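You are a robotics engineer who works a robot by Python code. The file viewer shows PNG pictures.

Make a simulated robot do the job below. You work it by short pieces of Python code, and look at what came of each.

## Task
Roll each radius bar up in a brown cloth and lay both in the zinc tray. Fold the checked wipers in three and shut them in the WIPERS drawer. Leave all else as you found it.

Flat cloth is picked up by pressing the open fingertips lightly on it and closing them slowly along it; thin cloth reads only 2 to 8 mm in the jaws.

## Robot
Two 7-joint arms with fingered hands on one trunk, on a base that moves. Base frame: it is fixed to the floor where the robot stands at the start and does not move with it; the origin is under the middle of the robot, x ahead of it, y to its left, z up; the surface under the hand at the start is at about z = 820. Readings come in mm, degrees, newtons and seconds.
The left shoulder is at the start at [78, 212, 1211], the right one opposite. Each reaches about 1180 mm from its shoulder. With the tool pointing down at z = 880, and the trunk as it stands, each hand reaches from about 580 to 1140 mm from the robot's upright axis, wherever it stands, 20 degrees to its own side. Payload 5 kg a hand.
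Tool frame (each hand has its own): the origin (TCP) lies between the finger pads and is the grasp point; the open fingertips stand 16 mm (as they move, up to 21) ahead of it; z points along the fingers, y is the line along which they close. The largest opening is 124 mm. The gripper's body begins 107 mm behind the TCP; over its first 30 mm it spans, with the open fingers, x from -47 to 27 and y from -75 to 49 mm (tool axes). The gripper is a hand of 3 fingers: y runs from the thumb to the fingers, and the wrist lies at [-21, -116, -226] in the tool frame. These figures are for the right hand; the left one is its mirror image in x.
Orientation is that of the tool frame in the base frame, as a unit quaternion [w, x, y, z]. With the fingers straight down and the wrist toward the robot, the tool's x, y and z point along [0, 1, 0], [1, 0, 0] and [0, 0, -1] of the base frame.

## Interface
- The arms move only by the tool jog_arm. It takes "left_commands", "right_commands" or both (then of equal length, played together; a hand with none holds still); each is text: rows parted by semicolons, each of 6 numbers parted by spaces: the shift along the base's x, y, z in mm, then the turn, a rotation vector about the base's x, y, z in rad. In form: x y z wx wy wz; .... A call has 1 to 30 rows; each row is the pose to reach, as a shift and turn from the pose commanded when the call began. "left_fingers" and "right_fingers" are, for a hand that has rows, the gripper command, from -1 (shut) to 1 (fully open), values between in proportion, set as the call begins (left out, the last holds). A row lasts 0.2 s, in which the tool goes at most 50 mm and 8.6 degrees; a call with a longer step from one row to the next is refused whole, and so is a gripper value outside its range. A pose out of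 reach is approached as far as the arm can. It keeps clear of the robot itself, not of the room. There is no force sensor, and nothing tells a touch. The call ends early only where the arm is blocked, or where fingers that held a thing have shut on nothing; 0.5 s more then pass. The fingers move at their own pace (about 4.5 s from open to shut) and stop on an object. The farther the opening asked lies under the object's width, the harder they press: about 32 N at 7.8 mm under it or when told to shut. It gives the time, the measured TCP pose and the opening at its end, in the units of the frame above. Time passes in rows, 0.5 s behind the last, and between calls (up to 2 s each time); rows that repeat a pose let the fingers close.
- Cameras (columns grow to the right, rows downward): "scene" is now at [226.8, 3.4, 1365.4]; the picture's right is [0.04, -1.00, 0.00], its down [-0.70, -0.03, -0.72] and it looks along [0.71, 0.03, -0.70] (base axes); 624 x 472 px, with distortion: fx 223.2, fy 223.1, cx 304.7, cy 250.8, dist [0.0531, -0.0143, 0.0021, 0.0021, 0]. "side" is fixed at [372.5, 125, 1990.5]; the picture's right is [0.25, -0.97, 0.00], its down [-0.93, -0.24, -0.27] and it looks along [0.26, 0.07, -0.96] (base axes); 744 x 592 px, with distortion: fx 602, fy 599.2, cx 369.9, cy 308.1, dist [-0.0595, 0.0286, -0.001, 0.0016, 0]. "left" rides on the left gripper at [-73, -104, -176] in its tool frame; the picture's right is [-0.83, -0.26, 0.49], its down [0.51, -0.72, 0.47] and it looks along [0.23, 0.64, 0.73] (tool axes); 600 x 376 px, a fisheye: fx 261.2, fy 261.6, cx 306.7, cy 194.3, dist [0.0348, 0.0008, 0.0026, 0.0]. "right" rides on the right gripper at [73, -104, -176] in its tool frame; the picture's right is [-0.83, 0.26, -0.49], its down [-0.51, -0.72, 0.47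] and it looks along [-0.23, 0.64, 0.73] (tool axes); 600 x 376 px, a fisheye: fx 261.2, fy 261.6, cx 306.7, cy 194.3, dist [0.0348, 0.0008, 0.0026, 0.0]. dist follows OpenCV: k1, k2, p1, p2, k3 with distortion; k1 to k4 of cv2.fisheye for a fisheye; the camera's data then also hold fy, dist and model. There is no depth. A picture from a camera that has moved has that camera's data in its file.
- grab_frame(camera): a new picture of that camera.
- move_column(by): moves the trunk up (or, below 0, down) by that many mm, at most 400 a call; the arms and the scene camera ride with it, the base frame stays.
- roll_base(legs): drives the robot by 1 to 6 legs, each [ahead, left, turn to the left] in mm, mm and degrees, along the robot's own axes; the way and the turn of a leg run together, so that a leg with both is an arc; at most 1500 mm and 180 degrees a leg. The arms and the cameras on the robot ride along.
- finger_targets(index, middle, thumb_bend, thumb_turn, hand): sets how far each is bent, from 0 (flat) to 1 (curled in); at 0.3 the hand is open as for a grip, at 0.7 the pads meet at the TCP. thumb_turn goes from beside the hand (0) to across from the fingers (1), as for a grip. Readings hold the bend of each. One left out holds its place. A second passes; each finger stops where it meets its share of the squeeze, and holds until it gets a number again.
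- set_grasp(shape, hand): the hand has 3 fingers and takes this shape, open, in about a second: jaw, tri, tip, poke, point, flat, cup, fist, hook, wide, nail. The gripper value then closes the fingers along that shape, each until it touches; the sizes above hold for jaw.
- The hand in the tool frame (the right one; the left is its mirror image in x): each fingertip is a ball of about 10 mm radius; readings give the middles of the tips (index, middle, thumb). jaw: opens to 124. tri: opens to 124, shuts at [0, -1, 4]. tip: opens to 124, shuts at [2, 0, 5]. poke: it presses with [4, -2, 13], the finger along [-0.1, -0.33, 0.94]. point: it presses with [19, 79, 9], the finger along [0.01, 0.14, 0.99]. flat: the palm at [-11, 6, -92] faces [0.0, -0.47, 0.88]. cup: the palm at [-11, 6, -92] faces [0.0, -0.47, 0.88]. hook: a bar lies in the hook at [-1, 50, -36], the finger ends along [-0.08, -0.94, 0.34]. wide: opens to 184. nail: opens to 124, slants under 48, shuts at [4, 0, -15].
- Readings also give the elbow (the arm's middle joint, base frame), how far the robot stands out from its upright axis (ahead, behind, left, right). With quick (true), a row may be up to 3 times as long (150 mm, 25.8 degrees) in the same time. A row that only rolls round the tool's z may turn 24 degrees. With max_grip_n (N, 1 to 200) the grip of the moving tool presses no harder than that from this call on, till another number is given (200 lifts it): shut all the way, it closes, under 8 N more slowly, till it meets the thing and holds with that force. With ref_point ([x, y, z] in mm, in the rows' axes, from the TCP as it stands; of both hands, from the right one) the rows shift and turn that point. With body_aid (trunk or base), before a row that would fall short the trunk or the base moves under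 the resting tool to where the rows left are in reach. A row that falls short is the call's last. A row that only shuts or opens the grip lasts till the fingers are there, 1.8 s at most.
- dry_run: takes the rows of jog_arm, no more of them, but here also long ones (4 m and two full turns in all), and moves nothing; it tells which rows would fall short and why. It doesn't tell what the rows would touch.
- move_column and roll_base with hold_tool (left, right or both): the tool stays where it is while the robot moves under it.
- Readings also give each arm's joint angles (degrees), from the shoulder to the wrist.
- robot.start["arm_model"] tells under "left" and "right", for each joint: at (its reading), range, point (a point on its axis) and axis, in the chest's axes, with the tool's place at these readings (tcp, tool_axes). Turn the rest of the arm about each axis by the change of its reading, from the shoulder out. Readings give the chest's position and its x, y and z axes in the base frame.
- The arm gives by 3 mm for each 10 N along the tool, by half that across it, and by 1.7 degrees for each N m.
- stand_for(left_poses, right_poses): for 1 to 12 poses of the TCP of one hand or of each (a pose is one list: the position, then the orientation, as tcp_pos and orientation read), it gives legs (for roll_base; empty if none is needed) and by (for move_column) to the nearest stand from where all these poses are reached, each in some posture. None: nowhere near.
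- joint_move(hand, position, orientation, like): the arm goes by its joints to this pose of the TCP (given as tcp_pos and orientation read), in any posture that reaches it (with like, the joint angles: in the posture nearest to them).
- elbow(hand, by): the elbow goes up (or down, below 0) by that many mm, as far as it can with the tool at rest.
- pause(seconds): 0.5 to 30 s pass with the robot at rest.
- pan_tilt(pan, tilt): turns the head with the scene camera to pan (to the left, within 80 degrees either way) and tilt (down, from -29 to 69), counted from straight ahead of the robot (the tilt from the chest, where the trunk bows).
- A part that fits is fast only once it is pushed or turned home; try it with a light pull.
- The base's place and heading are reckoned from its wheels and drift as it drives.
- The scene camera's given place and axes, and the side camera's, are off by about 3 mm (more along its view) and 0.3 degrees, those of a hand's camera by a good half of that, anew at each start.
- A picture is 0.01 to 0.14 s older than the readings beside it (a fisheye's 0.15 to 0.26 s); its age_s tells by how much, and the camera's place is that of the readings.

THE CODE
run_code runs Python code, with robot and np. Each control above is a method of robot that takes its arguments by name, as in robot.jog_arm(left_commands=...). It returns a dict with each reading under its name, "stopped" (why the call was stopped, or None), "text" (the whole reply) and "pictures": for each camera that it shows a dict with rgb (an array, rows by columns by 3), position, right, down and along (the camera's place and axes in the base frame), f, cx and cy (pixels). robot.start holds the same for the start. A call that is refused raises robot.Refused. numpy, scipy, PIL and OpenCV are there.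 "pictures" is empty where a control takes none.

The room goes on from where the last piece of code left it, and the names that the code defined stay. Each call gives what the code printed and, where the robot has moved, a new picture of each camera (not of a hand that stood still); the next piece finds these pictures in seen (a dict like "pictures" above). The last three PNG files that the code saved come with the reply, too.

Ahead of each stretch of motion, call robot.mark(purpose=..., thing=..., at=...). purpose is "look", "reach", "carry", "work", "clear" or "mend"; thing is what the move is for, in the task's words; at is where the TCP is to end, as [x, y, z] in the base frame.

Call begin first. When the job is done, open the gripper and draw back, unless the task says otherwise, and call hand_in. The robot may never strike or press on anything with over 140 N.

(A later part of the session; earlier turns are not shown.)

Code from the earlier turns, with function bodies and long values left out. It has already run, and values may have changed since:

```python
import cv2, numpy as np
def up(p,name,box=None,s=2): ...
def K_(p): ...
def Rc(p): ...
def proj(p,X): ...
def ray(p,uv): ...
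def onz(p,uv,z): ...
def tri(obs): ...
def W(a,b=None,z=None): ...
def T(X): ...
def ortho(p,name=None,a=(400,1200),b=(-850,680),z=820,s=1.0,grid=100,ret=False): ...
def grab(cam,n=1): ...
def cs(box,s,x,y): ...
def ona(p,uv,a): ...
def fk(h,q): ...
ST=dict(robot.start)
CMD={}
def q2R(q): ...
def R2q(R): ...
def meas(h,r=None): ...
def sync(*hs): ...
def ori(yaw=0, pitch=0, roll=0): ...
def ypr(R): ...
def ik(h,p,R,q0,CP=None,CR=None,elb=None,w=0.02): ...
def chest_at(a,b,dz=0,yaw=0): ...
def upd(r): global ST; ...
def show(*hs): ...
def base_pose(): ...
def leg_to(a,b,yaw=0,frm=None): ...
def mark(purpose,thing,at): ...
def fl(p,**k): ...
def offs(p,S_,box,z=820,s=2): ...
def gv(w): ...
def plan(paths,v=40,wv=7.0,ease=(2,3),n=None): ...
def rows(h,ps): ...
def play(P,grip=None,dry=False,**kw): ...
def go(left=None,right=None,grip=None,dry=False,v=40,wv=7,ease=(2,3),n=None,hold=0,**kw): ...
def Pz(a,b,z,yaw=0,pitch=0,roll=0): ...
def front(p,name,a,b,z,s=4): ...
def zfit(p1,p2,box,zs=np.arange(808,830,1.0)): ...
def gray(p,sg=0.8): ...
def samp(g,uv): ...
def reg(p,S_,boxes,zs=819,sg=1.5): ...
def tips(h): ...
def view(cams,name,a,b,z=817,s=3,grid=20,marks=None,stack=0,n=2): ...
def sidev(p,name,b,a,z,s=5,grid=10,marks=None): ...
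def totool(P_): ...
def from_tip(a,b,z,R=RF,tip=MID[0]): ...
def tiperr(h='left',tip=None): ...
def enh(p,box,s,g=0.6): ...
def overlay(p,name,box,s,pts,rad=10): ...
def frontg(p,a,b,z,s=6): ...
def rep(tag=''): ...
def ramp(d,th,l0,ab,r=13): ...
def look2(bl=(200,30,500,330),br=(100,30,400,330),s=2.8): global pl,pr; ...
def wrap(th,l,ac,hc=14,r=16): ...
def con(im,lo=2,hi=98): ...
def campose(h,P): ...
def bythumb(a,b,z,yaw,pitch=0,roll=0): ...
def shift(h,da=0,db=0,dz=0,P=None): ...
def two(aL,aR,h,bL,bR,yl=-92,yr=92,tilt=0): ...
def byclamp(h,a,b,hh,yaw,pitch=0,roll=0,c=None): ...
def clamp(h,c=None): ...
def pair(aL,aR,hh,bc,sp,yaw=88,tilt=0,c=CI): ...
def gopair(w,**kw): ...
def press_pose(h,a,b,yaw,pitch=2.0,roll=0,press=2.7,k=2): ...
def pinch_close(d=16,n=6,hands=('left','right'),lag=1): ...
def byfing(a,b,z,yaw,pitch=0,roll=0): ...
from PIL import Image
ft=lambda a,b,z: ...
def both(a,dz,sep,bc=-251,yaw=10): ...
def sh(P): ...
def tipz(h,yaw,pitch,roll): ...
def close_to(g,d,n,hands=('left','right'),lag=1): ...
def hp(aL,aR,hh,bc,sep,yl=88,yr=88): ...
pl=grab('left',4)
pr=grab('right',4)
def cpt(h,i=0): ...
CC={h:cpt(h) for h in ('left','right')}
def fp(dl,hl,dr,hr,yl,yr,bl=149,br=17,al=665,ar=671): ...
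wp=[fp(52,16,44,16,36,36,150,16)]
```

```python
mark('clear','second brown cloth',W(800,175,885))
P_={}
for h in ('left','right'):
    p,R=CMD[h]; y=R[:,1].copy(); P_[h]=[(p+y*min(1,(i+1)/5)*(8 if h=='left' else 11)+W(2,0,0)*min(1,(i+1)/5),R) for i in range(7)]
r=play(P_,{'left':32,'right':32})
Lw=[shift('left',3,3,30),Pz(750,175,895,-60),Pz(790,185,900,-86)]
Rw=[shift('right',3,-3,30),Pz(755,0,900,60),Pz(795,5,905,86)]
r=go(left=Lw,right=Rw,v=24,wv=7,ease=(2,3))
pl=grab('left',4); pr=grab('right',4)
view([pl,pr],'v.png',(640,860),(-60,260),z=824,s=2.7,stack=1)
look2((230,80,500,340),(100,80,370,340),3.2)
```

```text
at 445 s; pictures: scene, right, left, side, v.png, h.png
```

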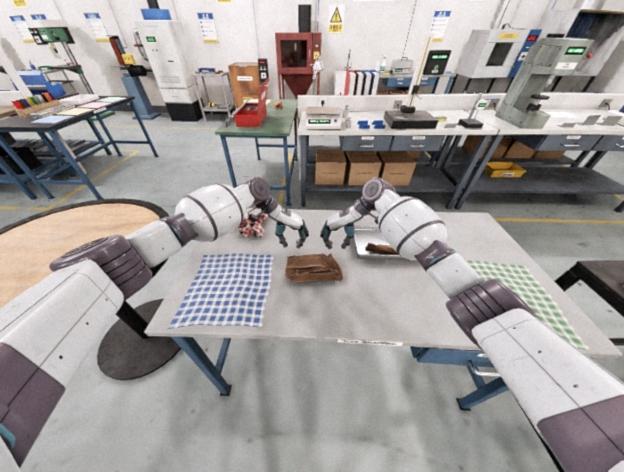

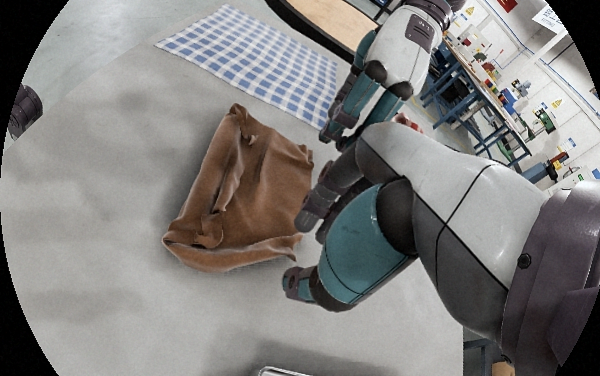

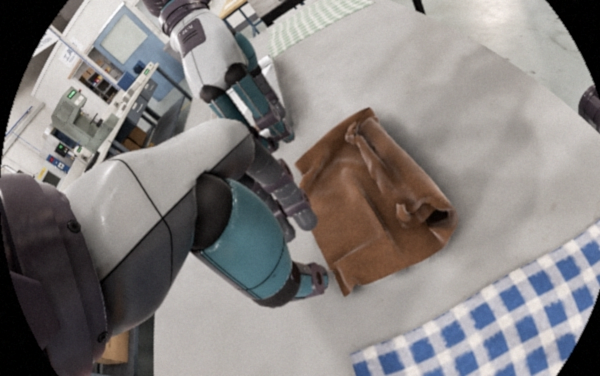

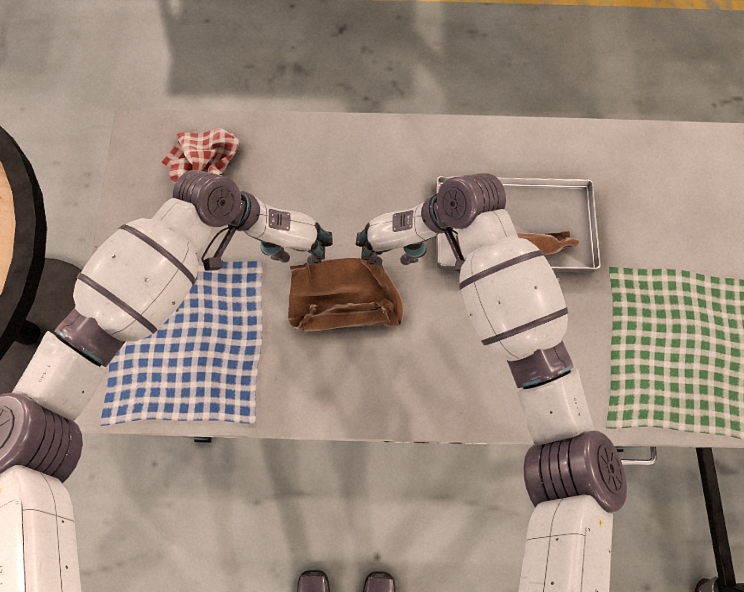

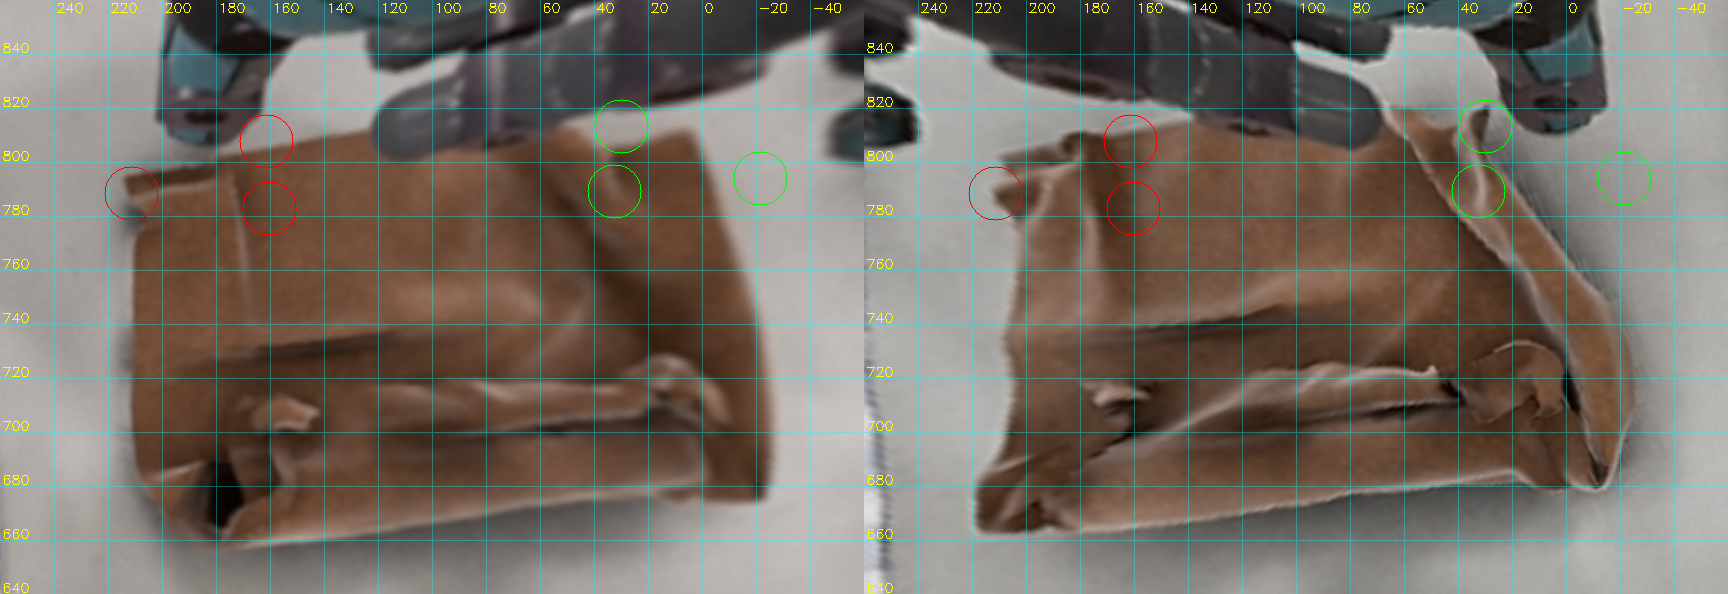

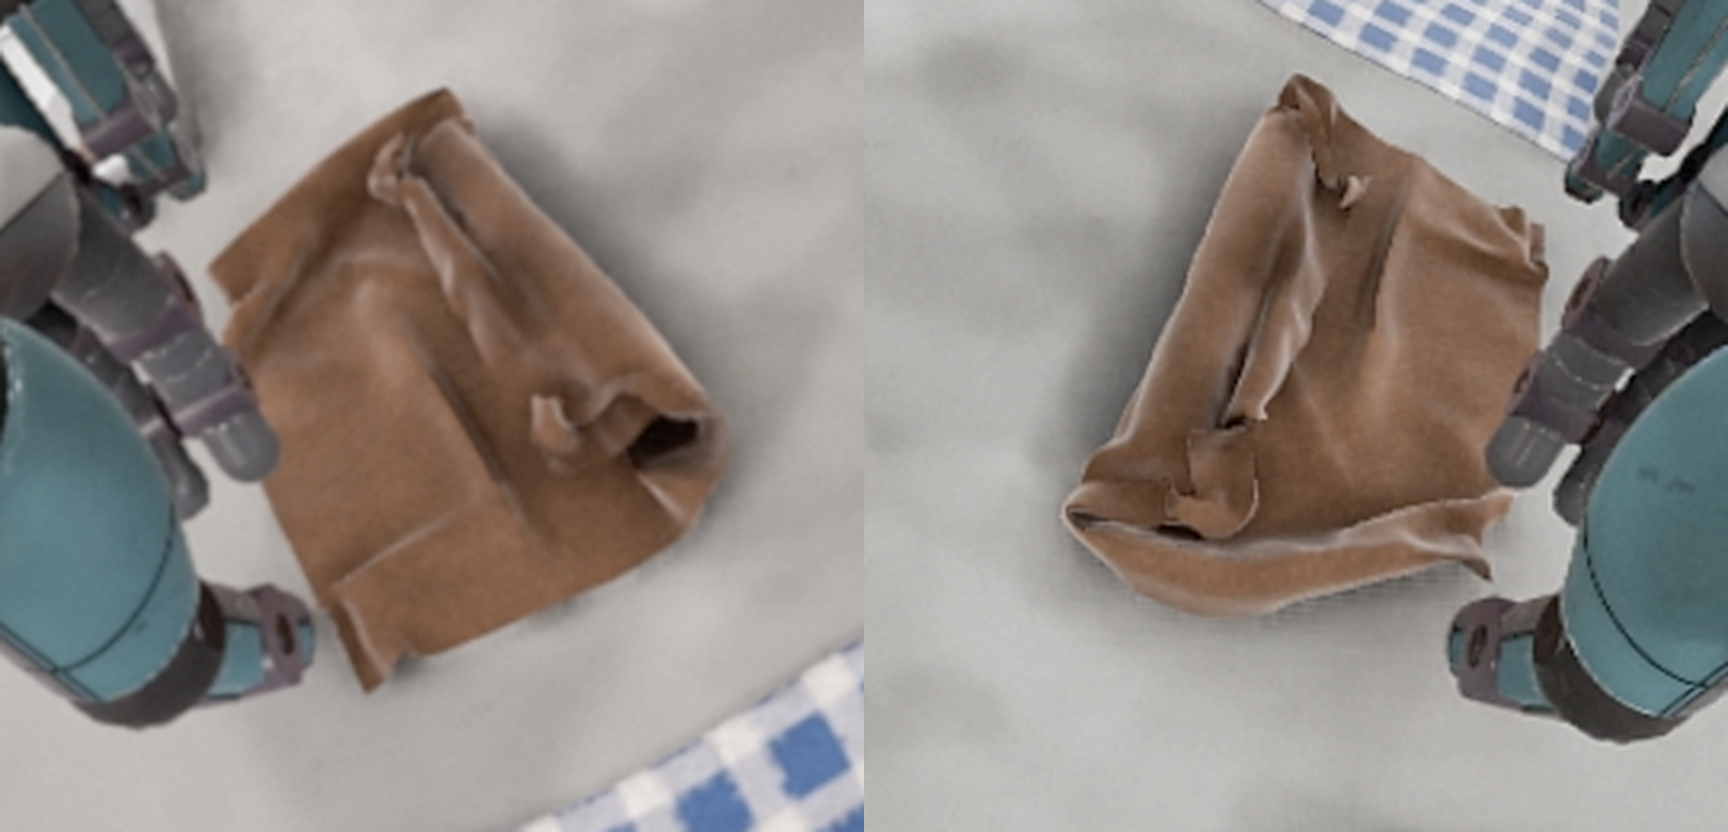

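```python
mark('reach','second brown cloth, far corners',W(785,178,829))
r=go(left=[Pz(788,181,860,-85,1),Pz(787,178,848,-85,1)],right=[Pz(798,18,870,84,1),Pz(800,21,860,84,1)],grip={'left':38,'right':32},n=5,ease=(1,1))
print(ST['left_fingertips'],ST['right_fingertips'],tipz('left',-85,1,0),tipz('right',84,1,0))
PL=press_pose('left',783,206,-85,1,0,press=4.2); PR=press_pose('right',797,-6,84,1,0,press=3.2)
r=go(left=[PL],right=[PR],n=4,ease=(0,2))
show(); print(T(tips('left')),T(tips('right')))
look2((250,130,430,330),(170,130,350,330),4.5)
```

```text
[[-9.4, 28.6, 4.6], [16.1, 28.4, 5.1], [-0.4, -30.0, 4.1]] [[8.5, 26.3, 4.2], [-15.6, 25.7, 4.6], [0.0, -27.1, 3.8]] [-4.1 -4.6 -4.6] [-3.7 -4.2 -4.3]
left T [786.5 176.9 831.1] ypr [-84.9   1.1   0.1] err [0.9 1.  2.6] w 36.2 bend [0.58, 0.58, 0.58, 1.0] q [ 76.  26. -70.  59.  99. -62. -66.] elb [ 406.  490. 1135.]
right T [800.2  19.8 836.5] ypr [84.   0.9 -0.1] err [ 0.3 -0.2  1.4] w 33.3 bend [0.6, 0.6, 0.59, 1.0] q [ 66.  18. -42.  56.  76. -76. -67.] elb [ 387. -234. 1071.]
[[779.6 147.5 827. ]
 [805.  150.  826.5]
 [783.4 206.7 826.4]] [[794.5  46.9 832.7]
 [818.4  43.8 832.3]
 [797.3  -7.1 832.3]]
at 448 s; pictures: scene, right, left, side, h.png
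```

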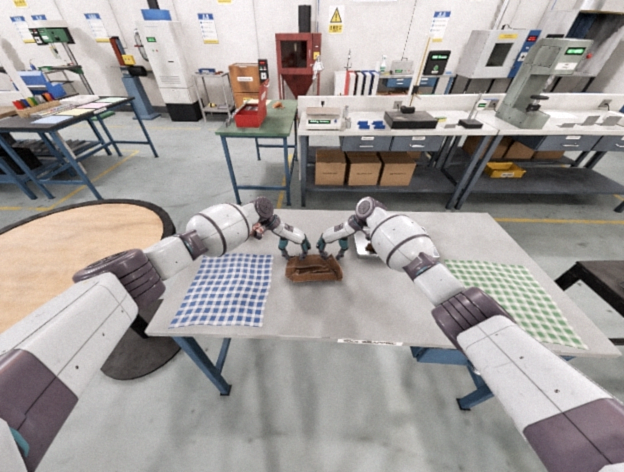

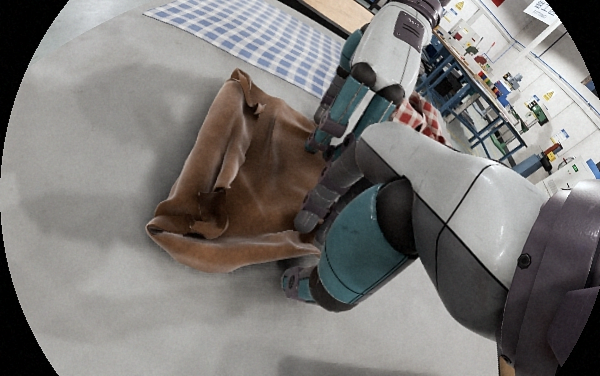

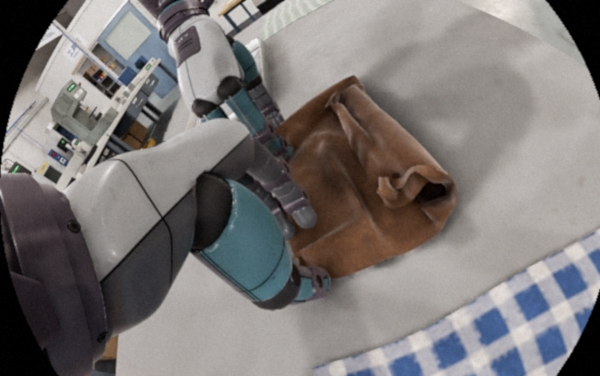

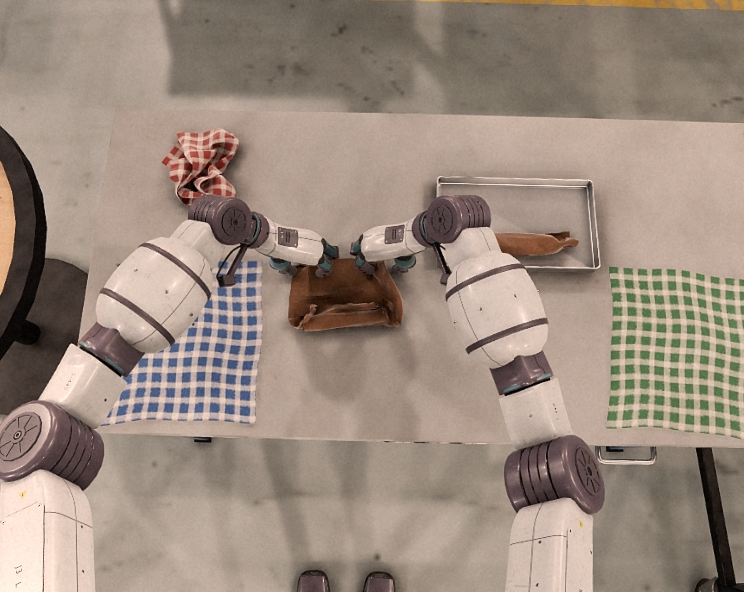

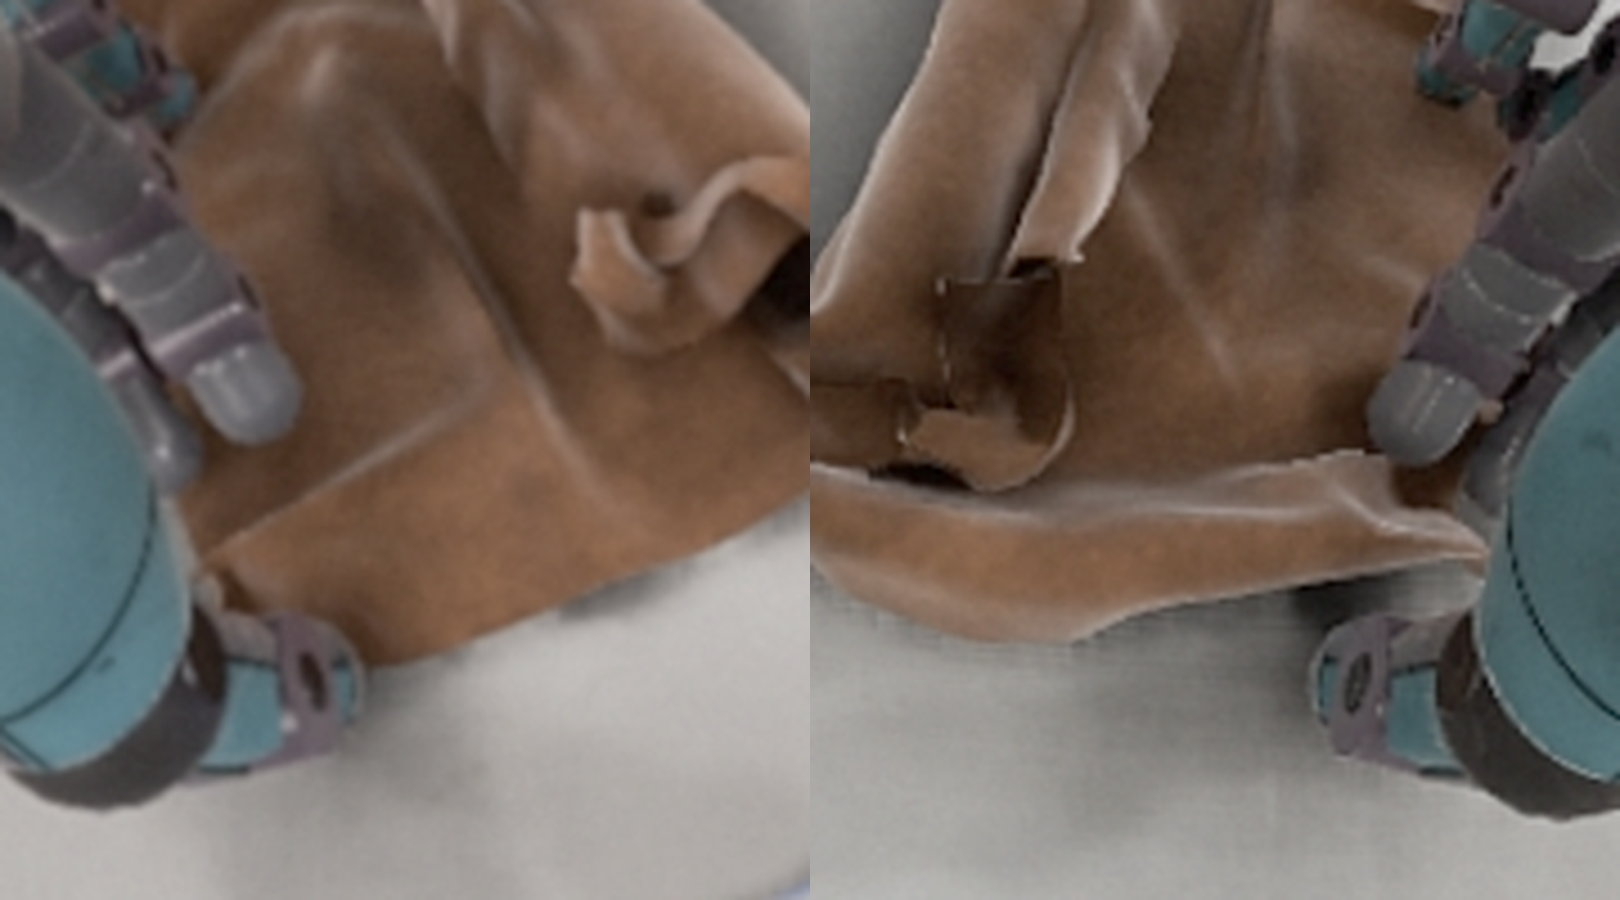

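```python
def close_to(g,d,n,hands=('left','right'),lag=1):
    P={}
    for h in hands:
        p,R=CMD[h]; y=R[:,1].copy(); y[2]=0; y/=np.linalg.norm(y); dd=d[h] if isinstance(d,dict) else d
        P[h]=[(p,R)]*lag+[(p+y*dd*(i+1)/n,R) for i in range(n)]
    return play(P,{h:g for h in hands})
mark('work','roll second radius bar up in brown cloth',W(590,165,835))
r=close_to(17,{'left':11,'right':4},3)
print(T(tips('left')),T(tips('right')))
look2((250,170,390,310),(210,170,350,310),6); Image.open('h.png').save('h0.png')
r=play({h:[CMD[h]]*2 for h in ('left','right')},{'left':0,'right':0})
print(T(tips('left')),T(tips('right')))
r=go(left=[shift('left',-3,0,25)],right=[shift('right',-3,0,25)],v=10,ease=(1,1))
look2((230,80,500,340),(100,80,370,340),3.2)
up(grab('scene',6),'c.png',(270,225,365,300),9)
```

```text
[[779.3 153.6 825.4]
 [803.6 153.9 825.1]
 [785.3 177.8 826.7]] [[794.3  40.5 831.1]
 [817.7  35.9 830.8]
 [798.8  11.  832.4]]
[[778.1 160.9 826. ]
 [802.9 163.  826.5]
 [789.2 166.1 829.9]] [[797.3  35.6 831.5]
 [817.1  28.2 833.3]
 [801.   18.5 833.3]]
at 454 s; pictures: scene, right, left, side, h0.png, h.png, c.png
```

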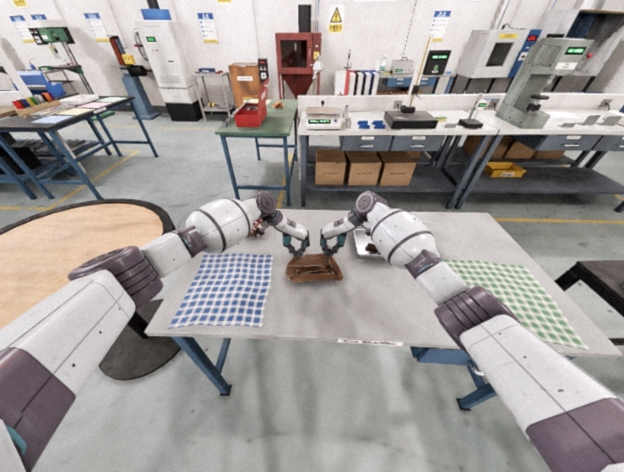

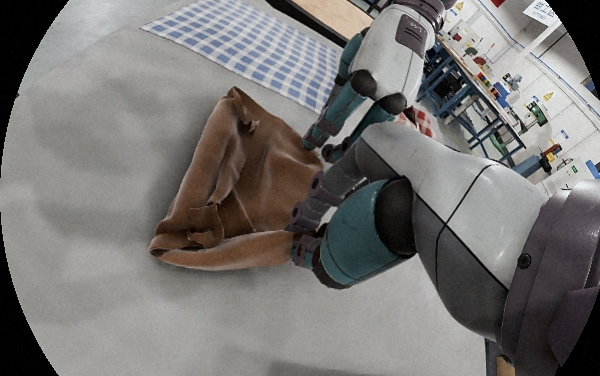

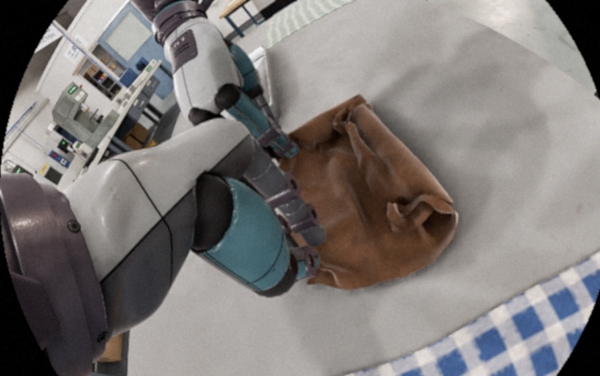

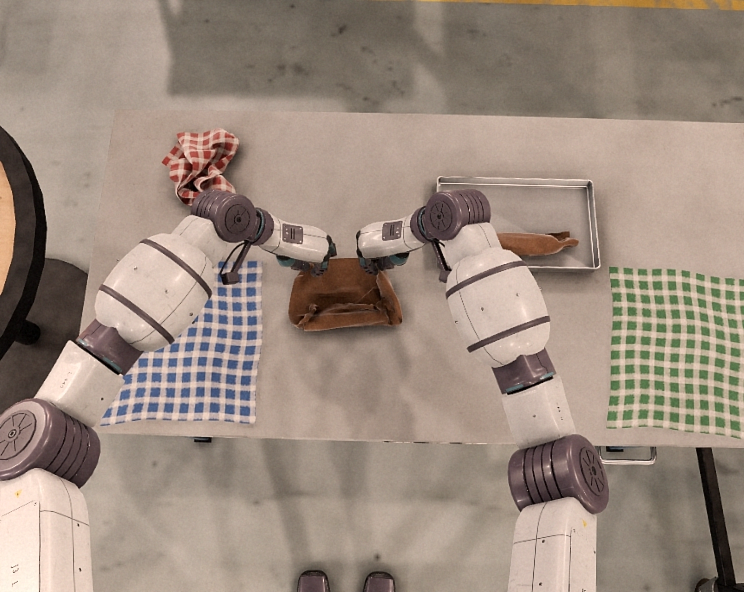

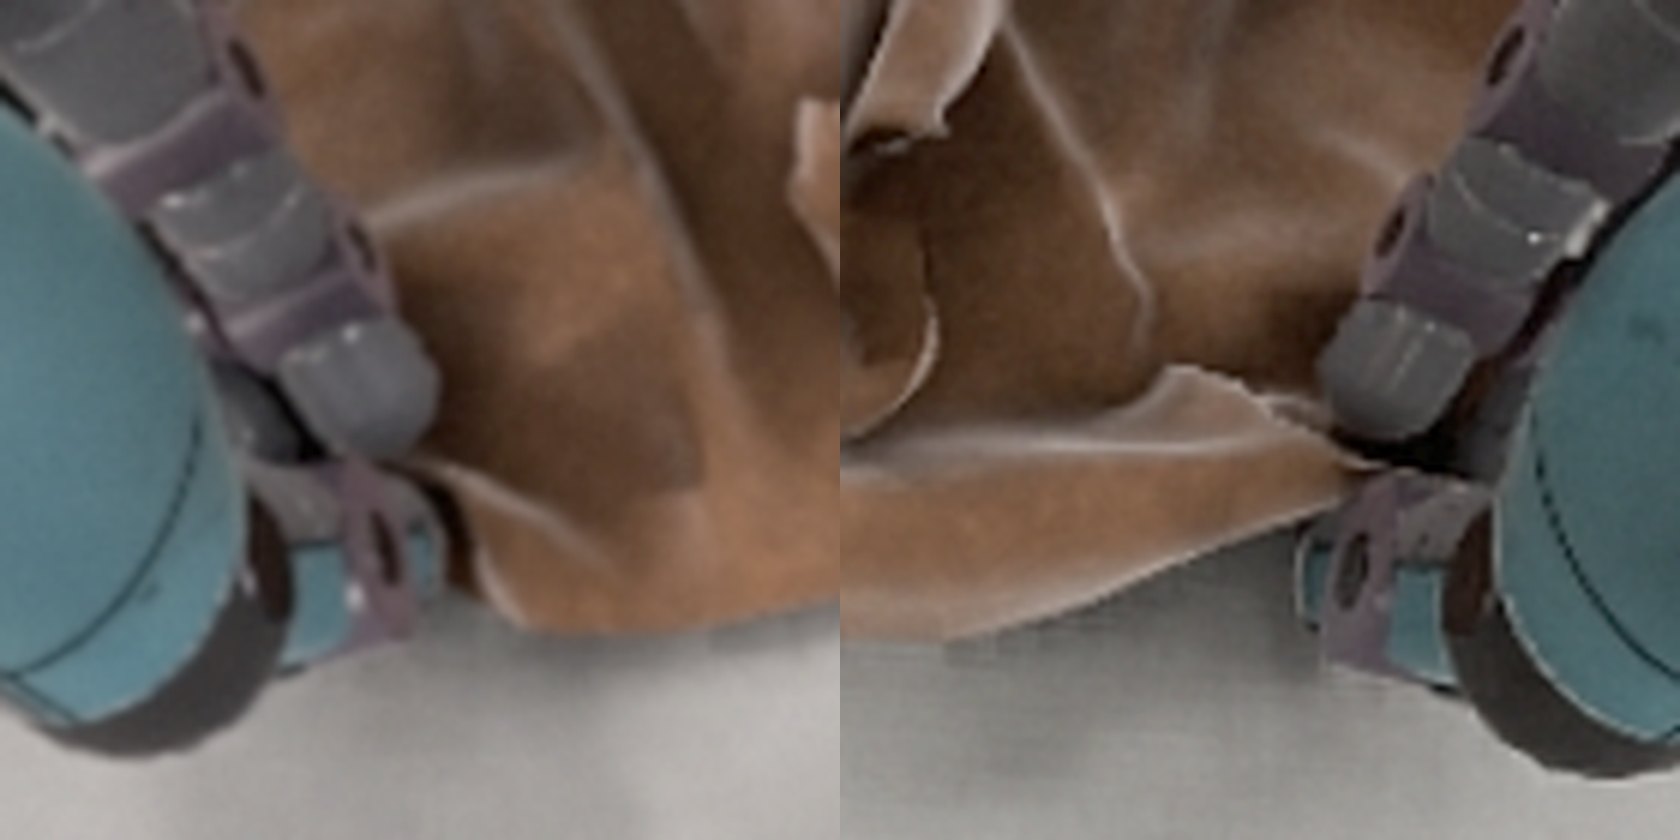

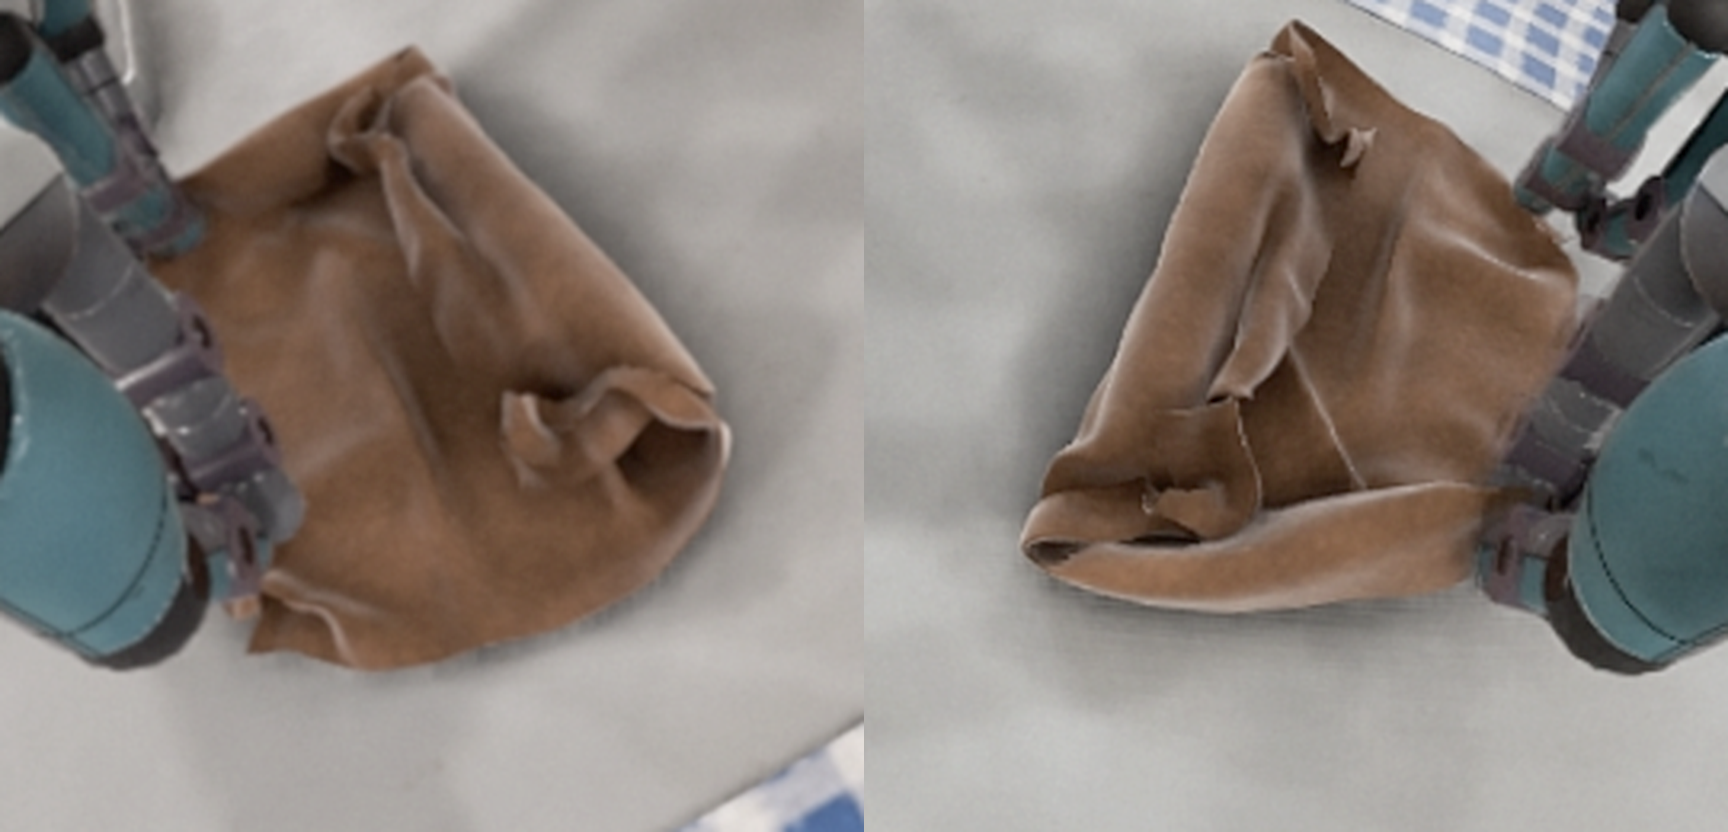

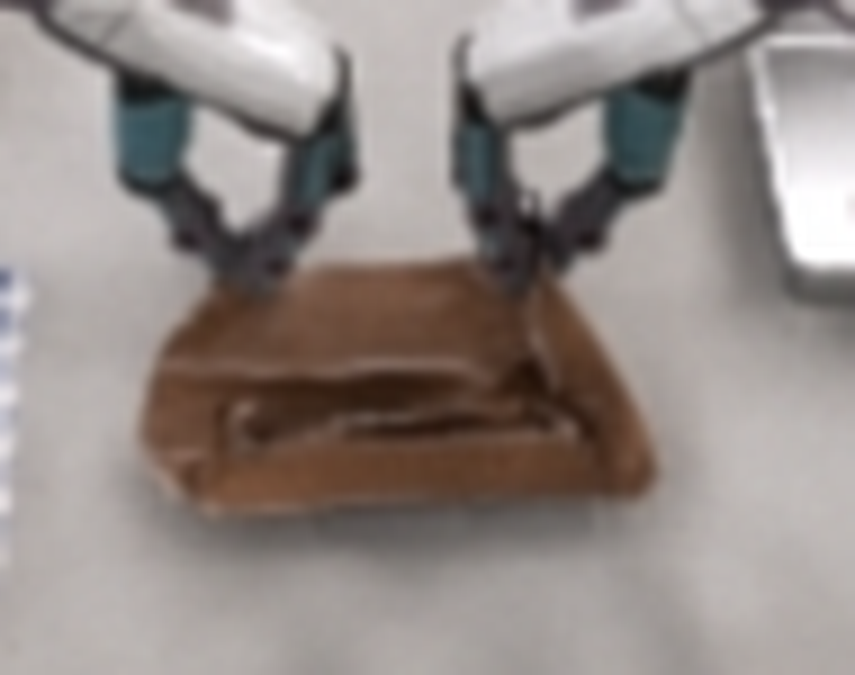

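```python
print(T(tips('left')),T(tips('right')))
view([pl,pr],'v.png',(720,840),(80,240),z=820,s=5,stack=1,grid=10)
Image.fromarray(np.concatenate([enh(pl,(270,180,390,300),7,.6),enh(pr,(250,100,370,220),7,.6)],1)).save('h.png')
```

```text
[[775.3 160.6 850.6]
 [798.8 163.3 850.4]
 [785.  168.4 855. ]] [[795.2  37.2 854.6]
 [813.6  27.1 855.9]
 [797.3  20.9 858.1]]
at 454 s; pictures: v.png, h.png
```

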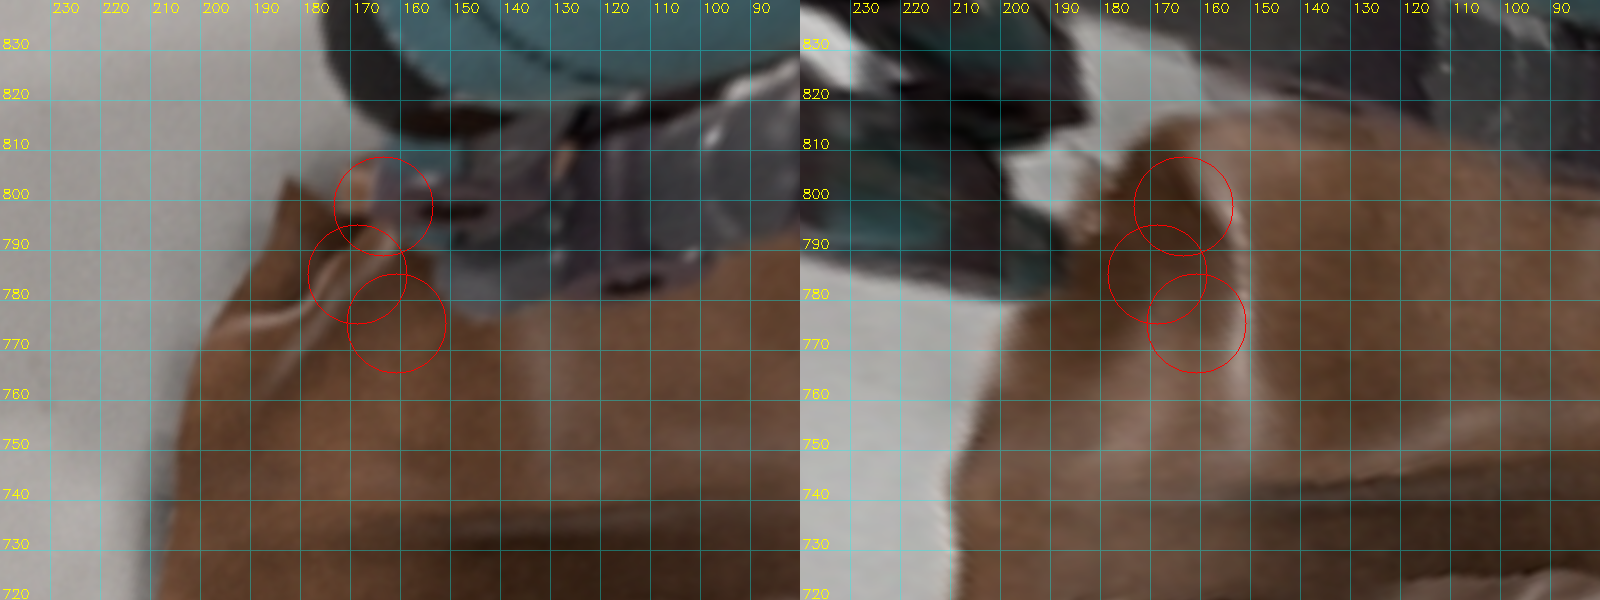

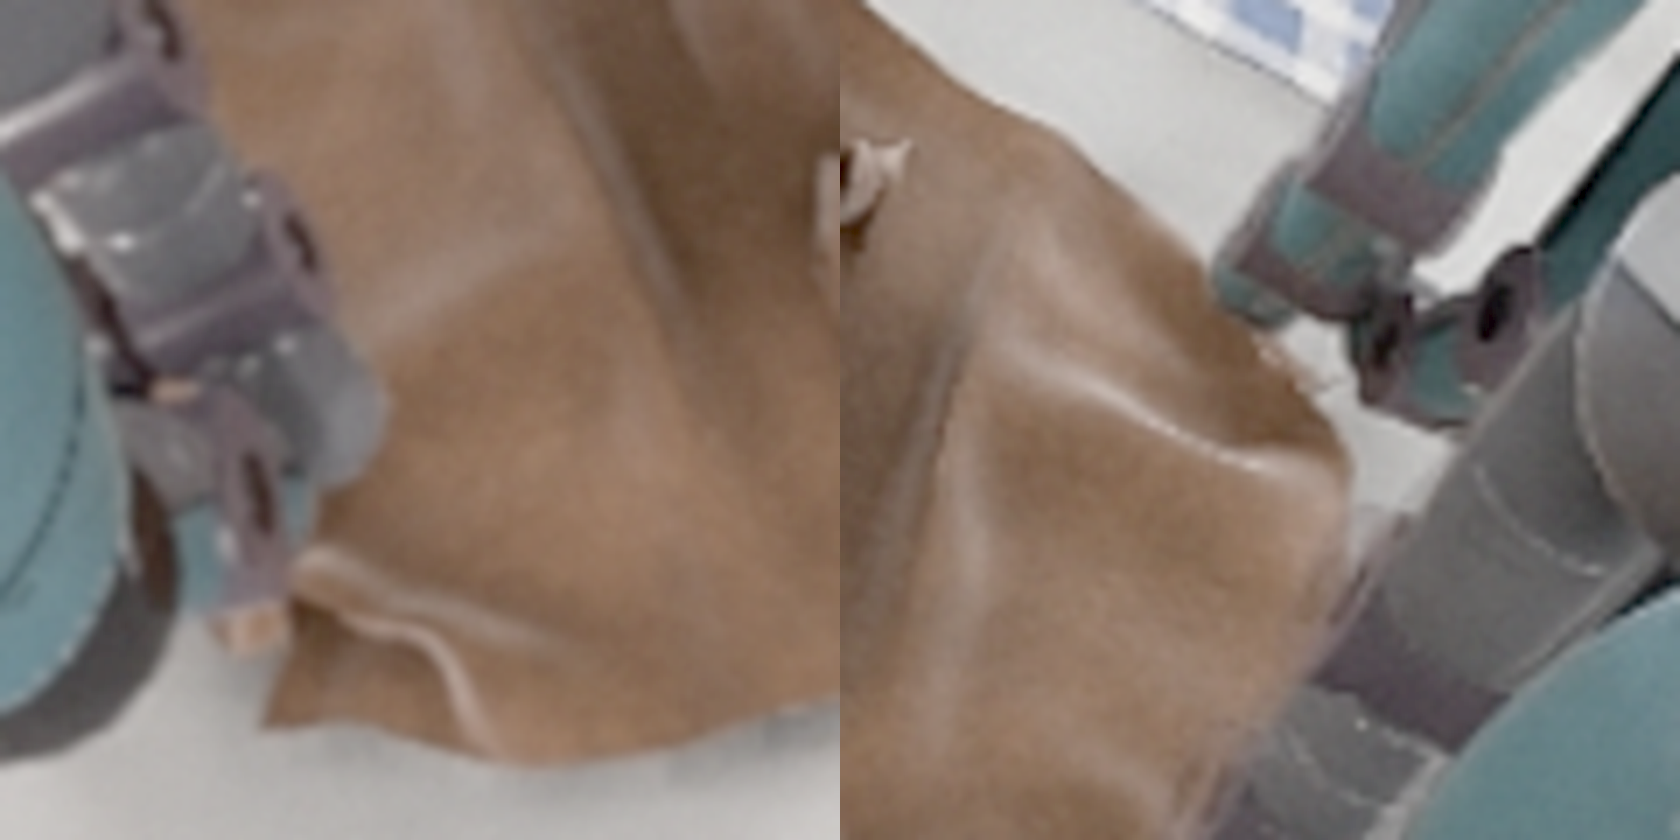

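```python
mark('mend','second brown cloth, far left corner',W(785,160,829))
r=go(left=[Pz(784,162,856,-90,0),Pz(784,161,850,-93,0)],grip={'left':33},n=6)
print(ST['left_fingertips'],tipz('left',-93,0,0),tipz('left',-93,0,1.5))
PL=press_pose('left',786,188,-93,0,1,press=4.4)
r=go(left=[PL],n=3,ease=(0,2)); print(T(tips('left')))
r=close_to(17,7,3,hands=('left',))
print(T(tips('left')))
look2((250,170,390,310),(230,80,370,220),6)
```

```text
[[-8.9, 25.3, 5.9], [15.7, 25.7, 5.0], [0.4, -26.7, 3.2]] [-5.9 -5.  -3.2] [-6.1 -4.6 -3.2]
[[772.8 134.9 825.8]
 [798.1 134.2 826.1]
 [785.4 187.3 827.5]]
[[775.4 141.6 825.7]
 [798.8 139.6 826. ]
 [783.6 166.5 826.9]]
at 459 s; pictures: scene, left, side, h.png
```

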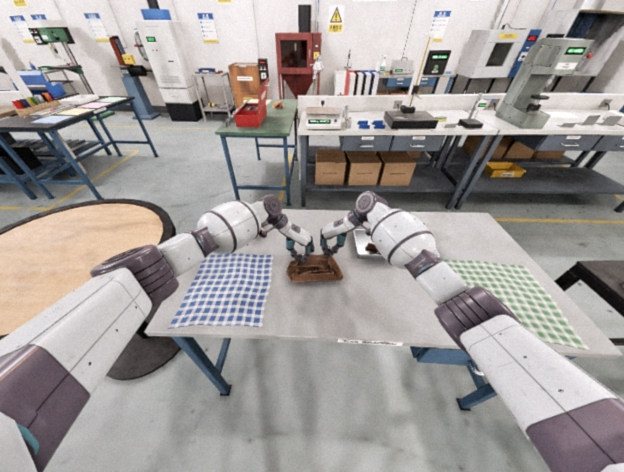

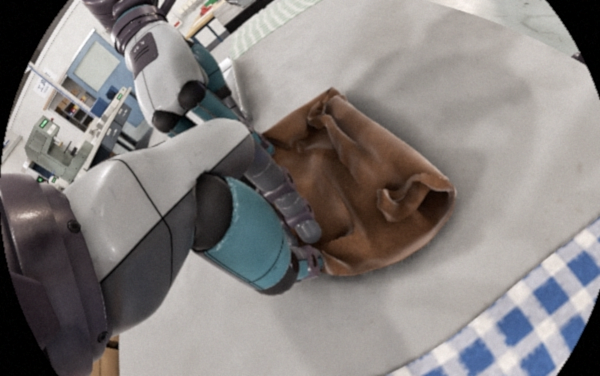

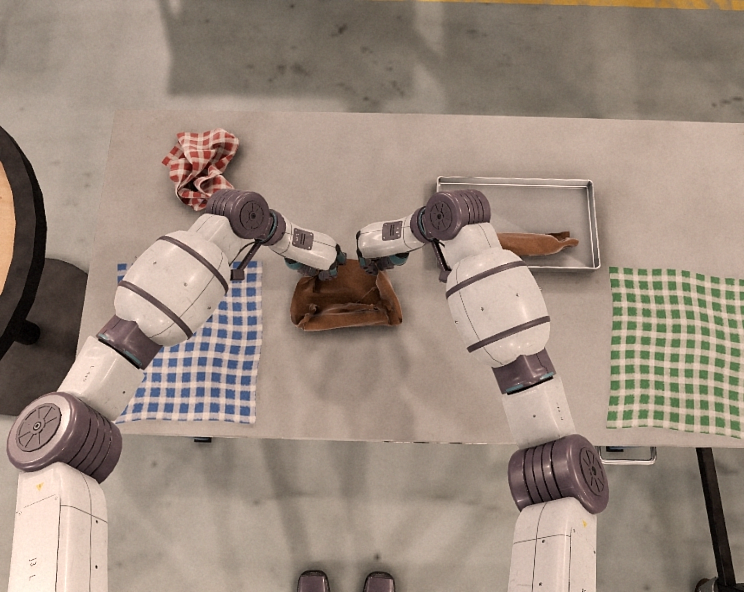

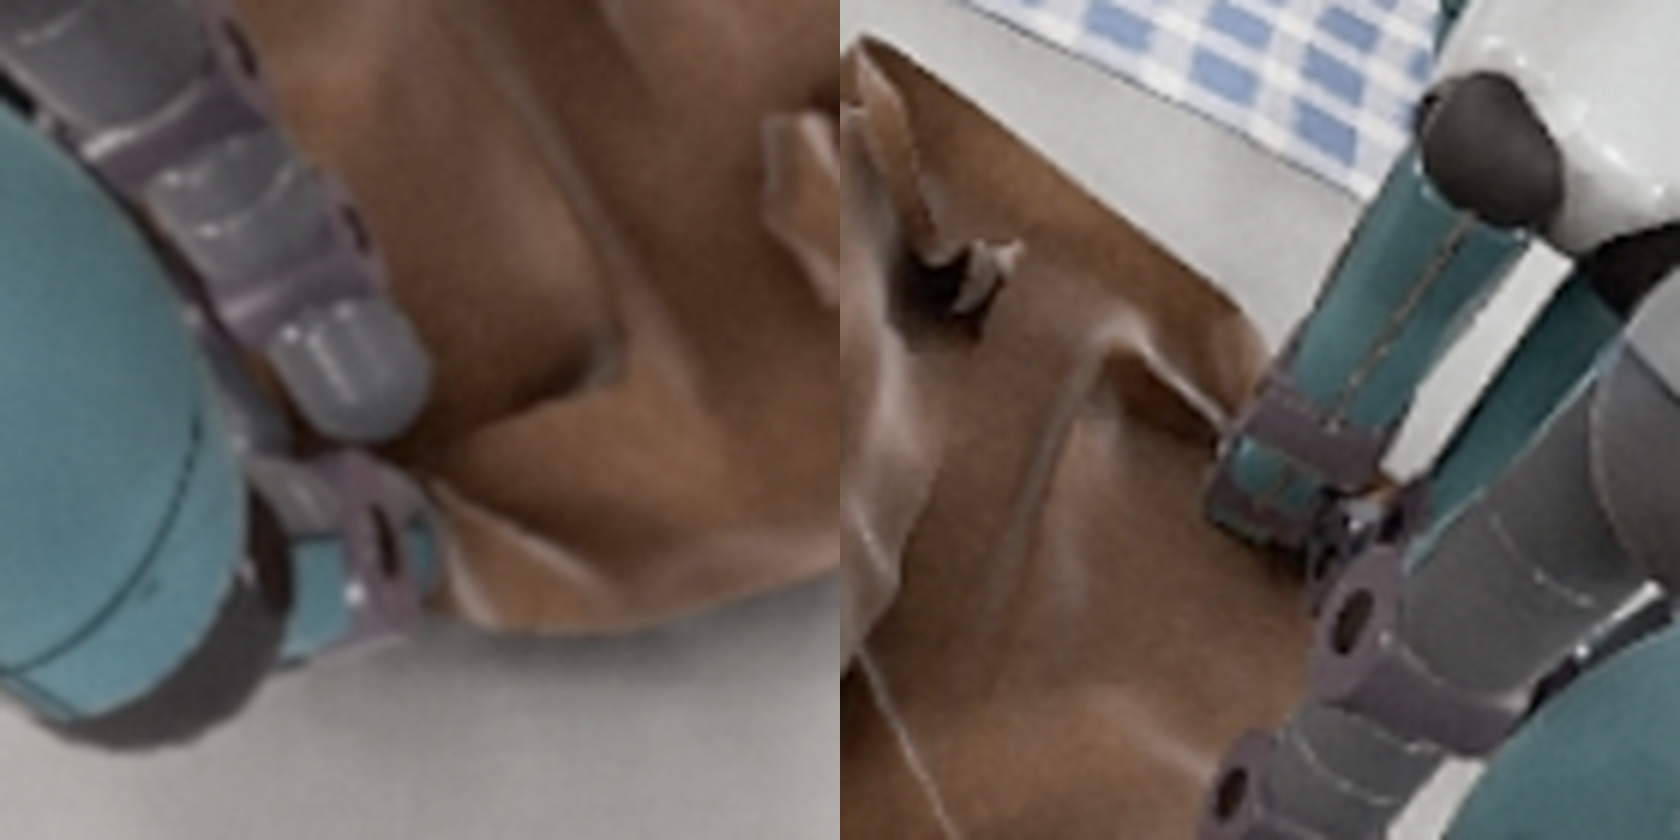

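```python
r=play({'left':[CMD['left']]*2},{'left':0})
print(T(tips('left')))
r=go(left=[shift('left',-3,0,26)],v=10,ease=(1,1))
print(T(tips('left')))
look2((250,130,480,330),(130,60,360,260),3.6)
up(grab('scene',6),'c.png',(270,225,365,300),9)
```

```text
[[770.4 149.4 826.4]
 [799.1 147.4 827.9]
 [784.1 151.3 830.9]]
[[767.7 147.  850.7]
 [795.  147.7 852.9]
 [779.8 151.3 856.5]]
at 463 s; pictures: scene, left, side, h.png, c.png
```

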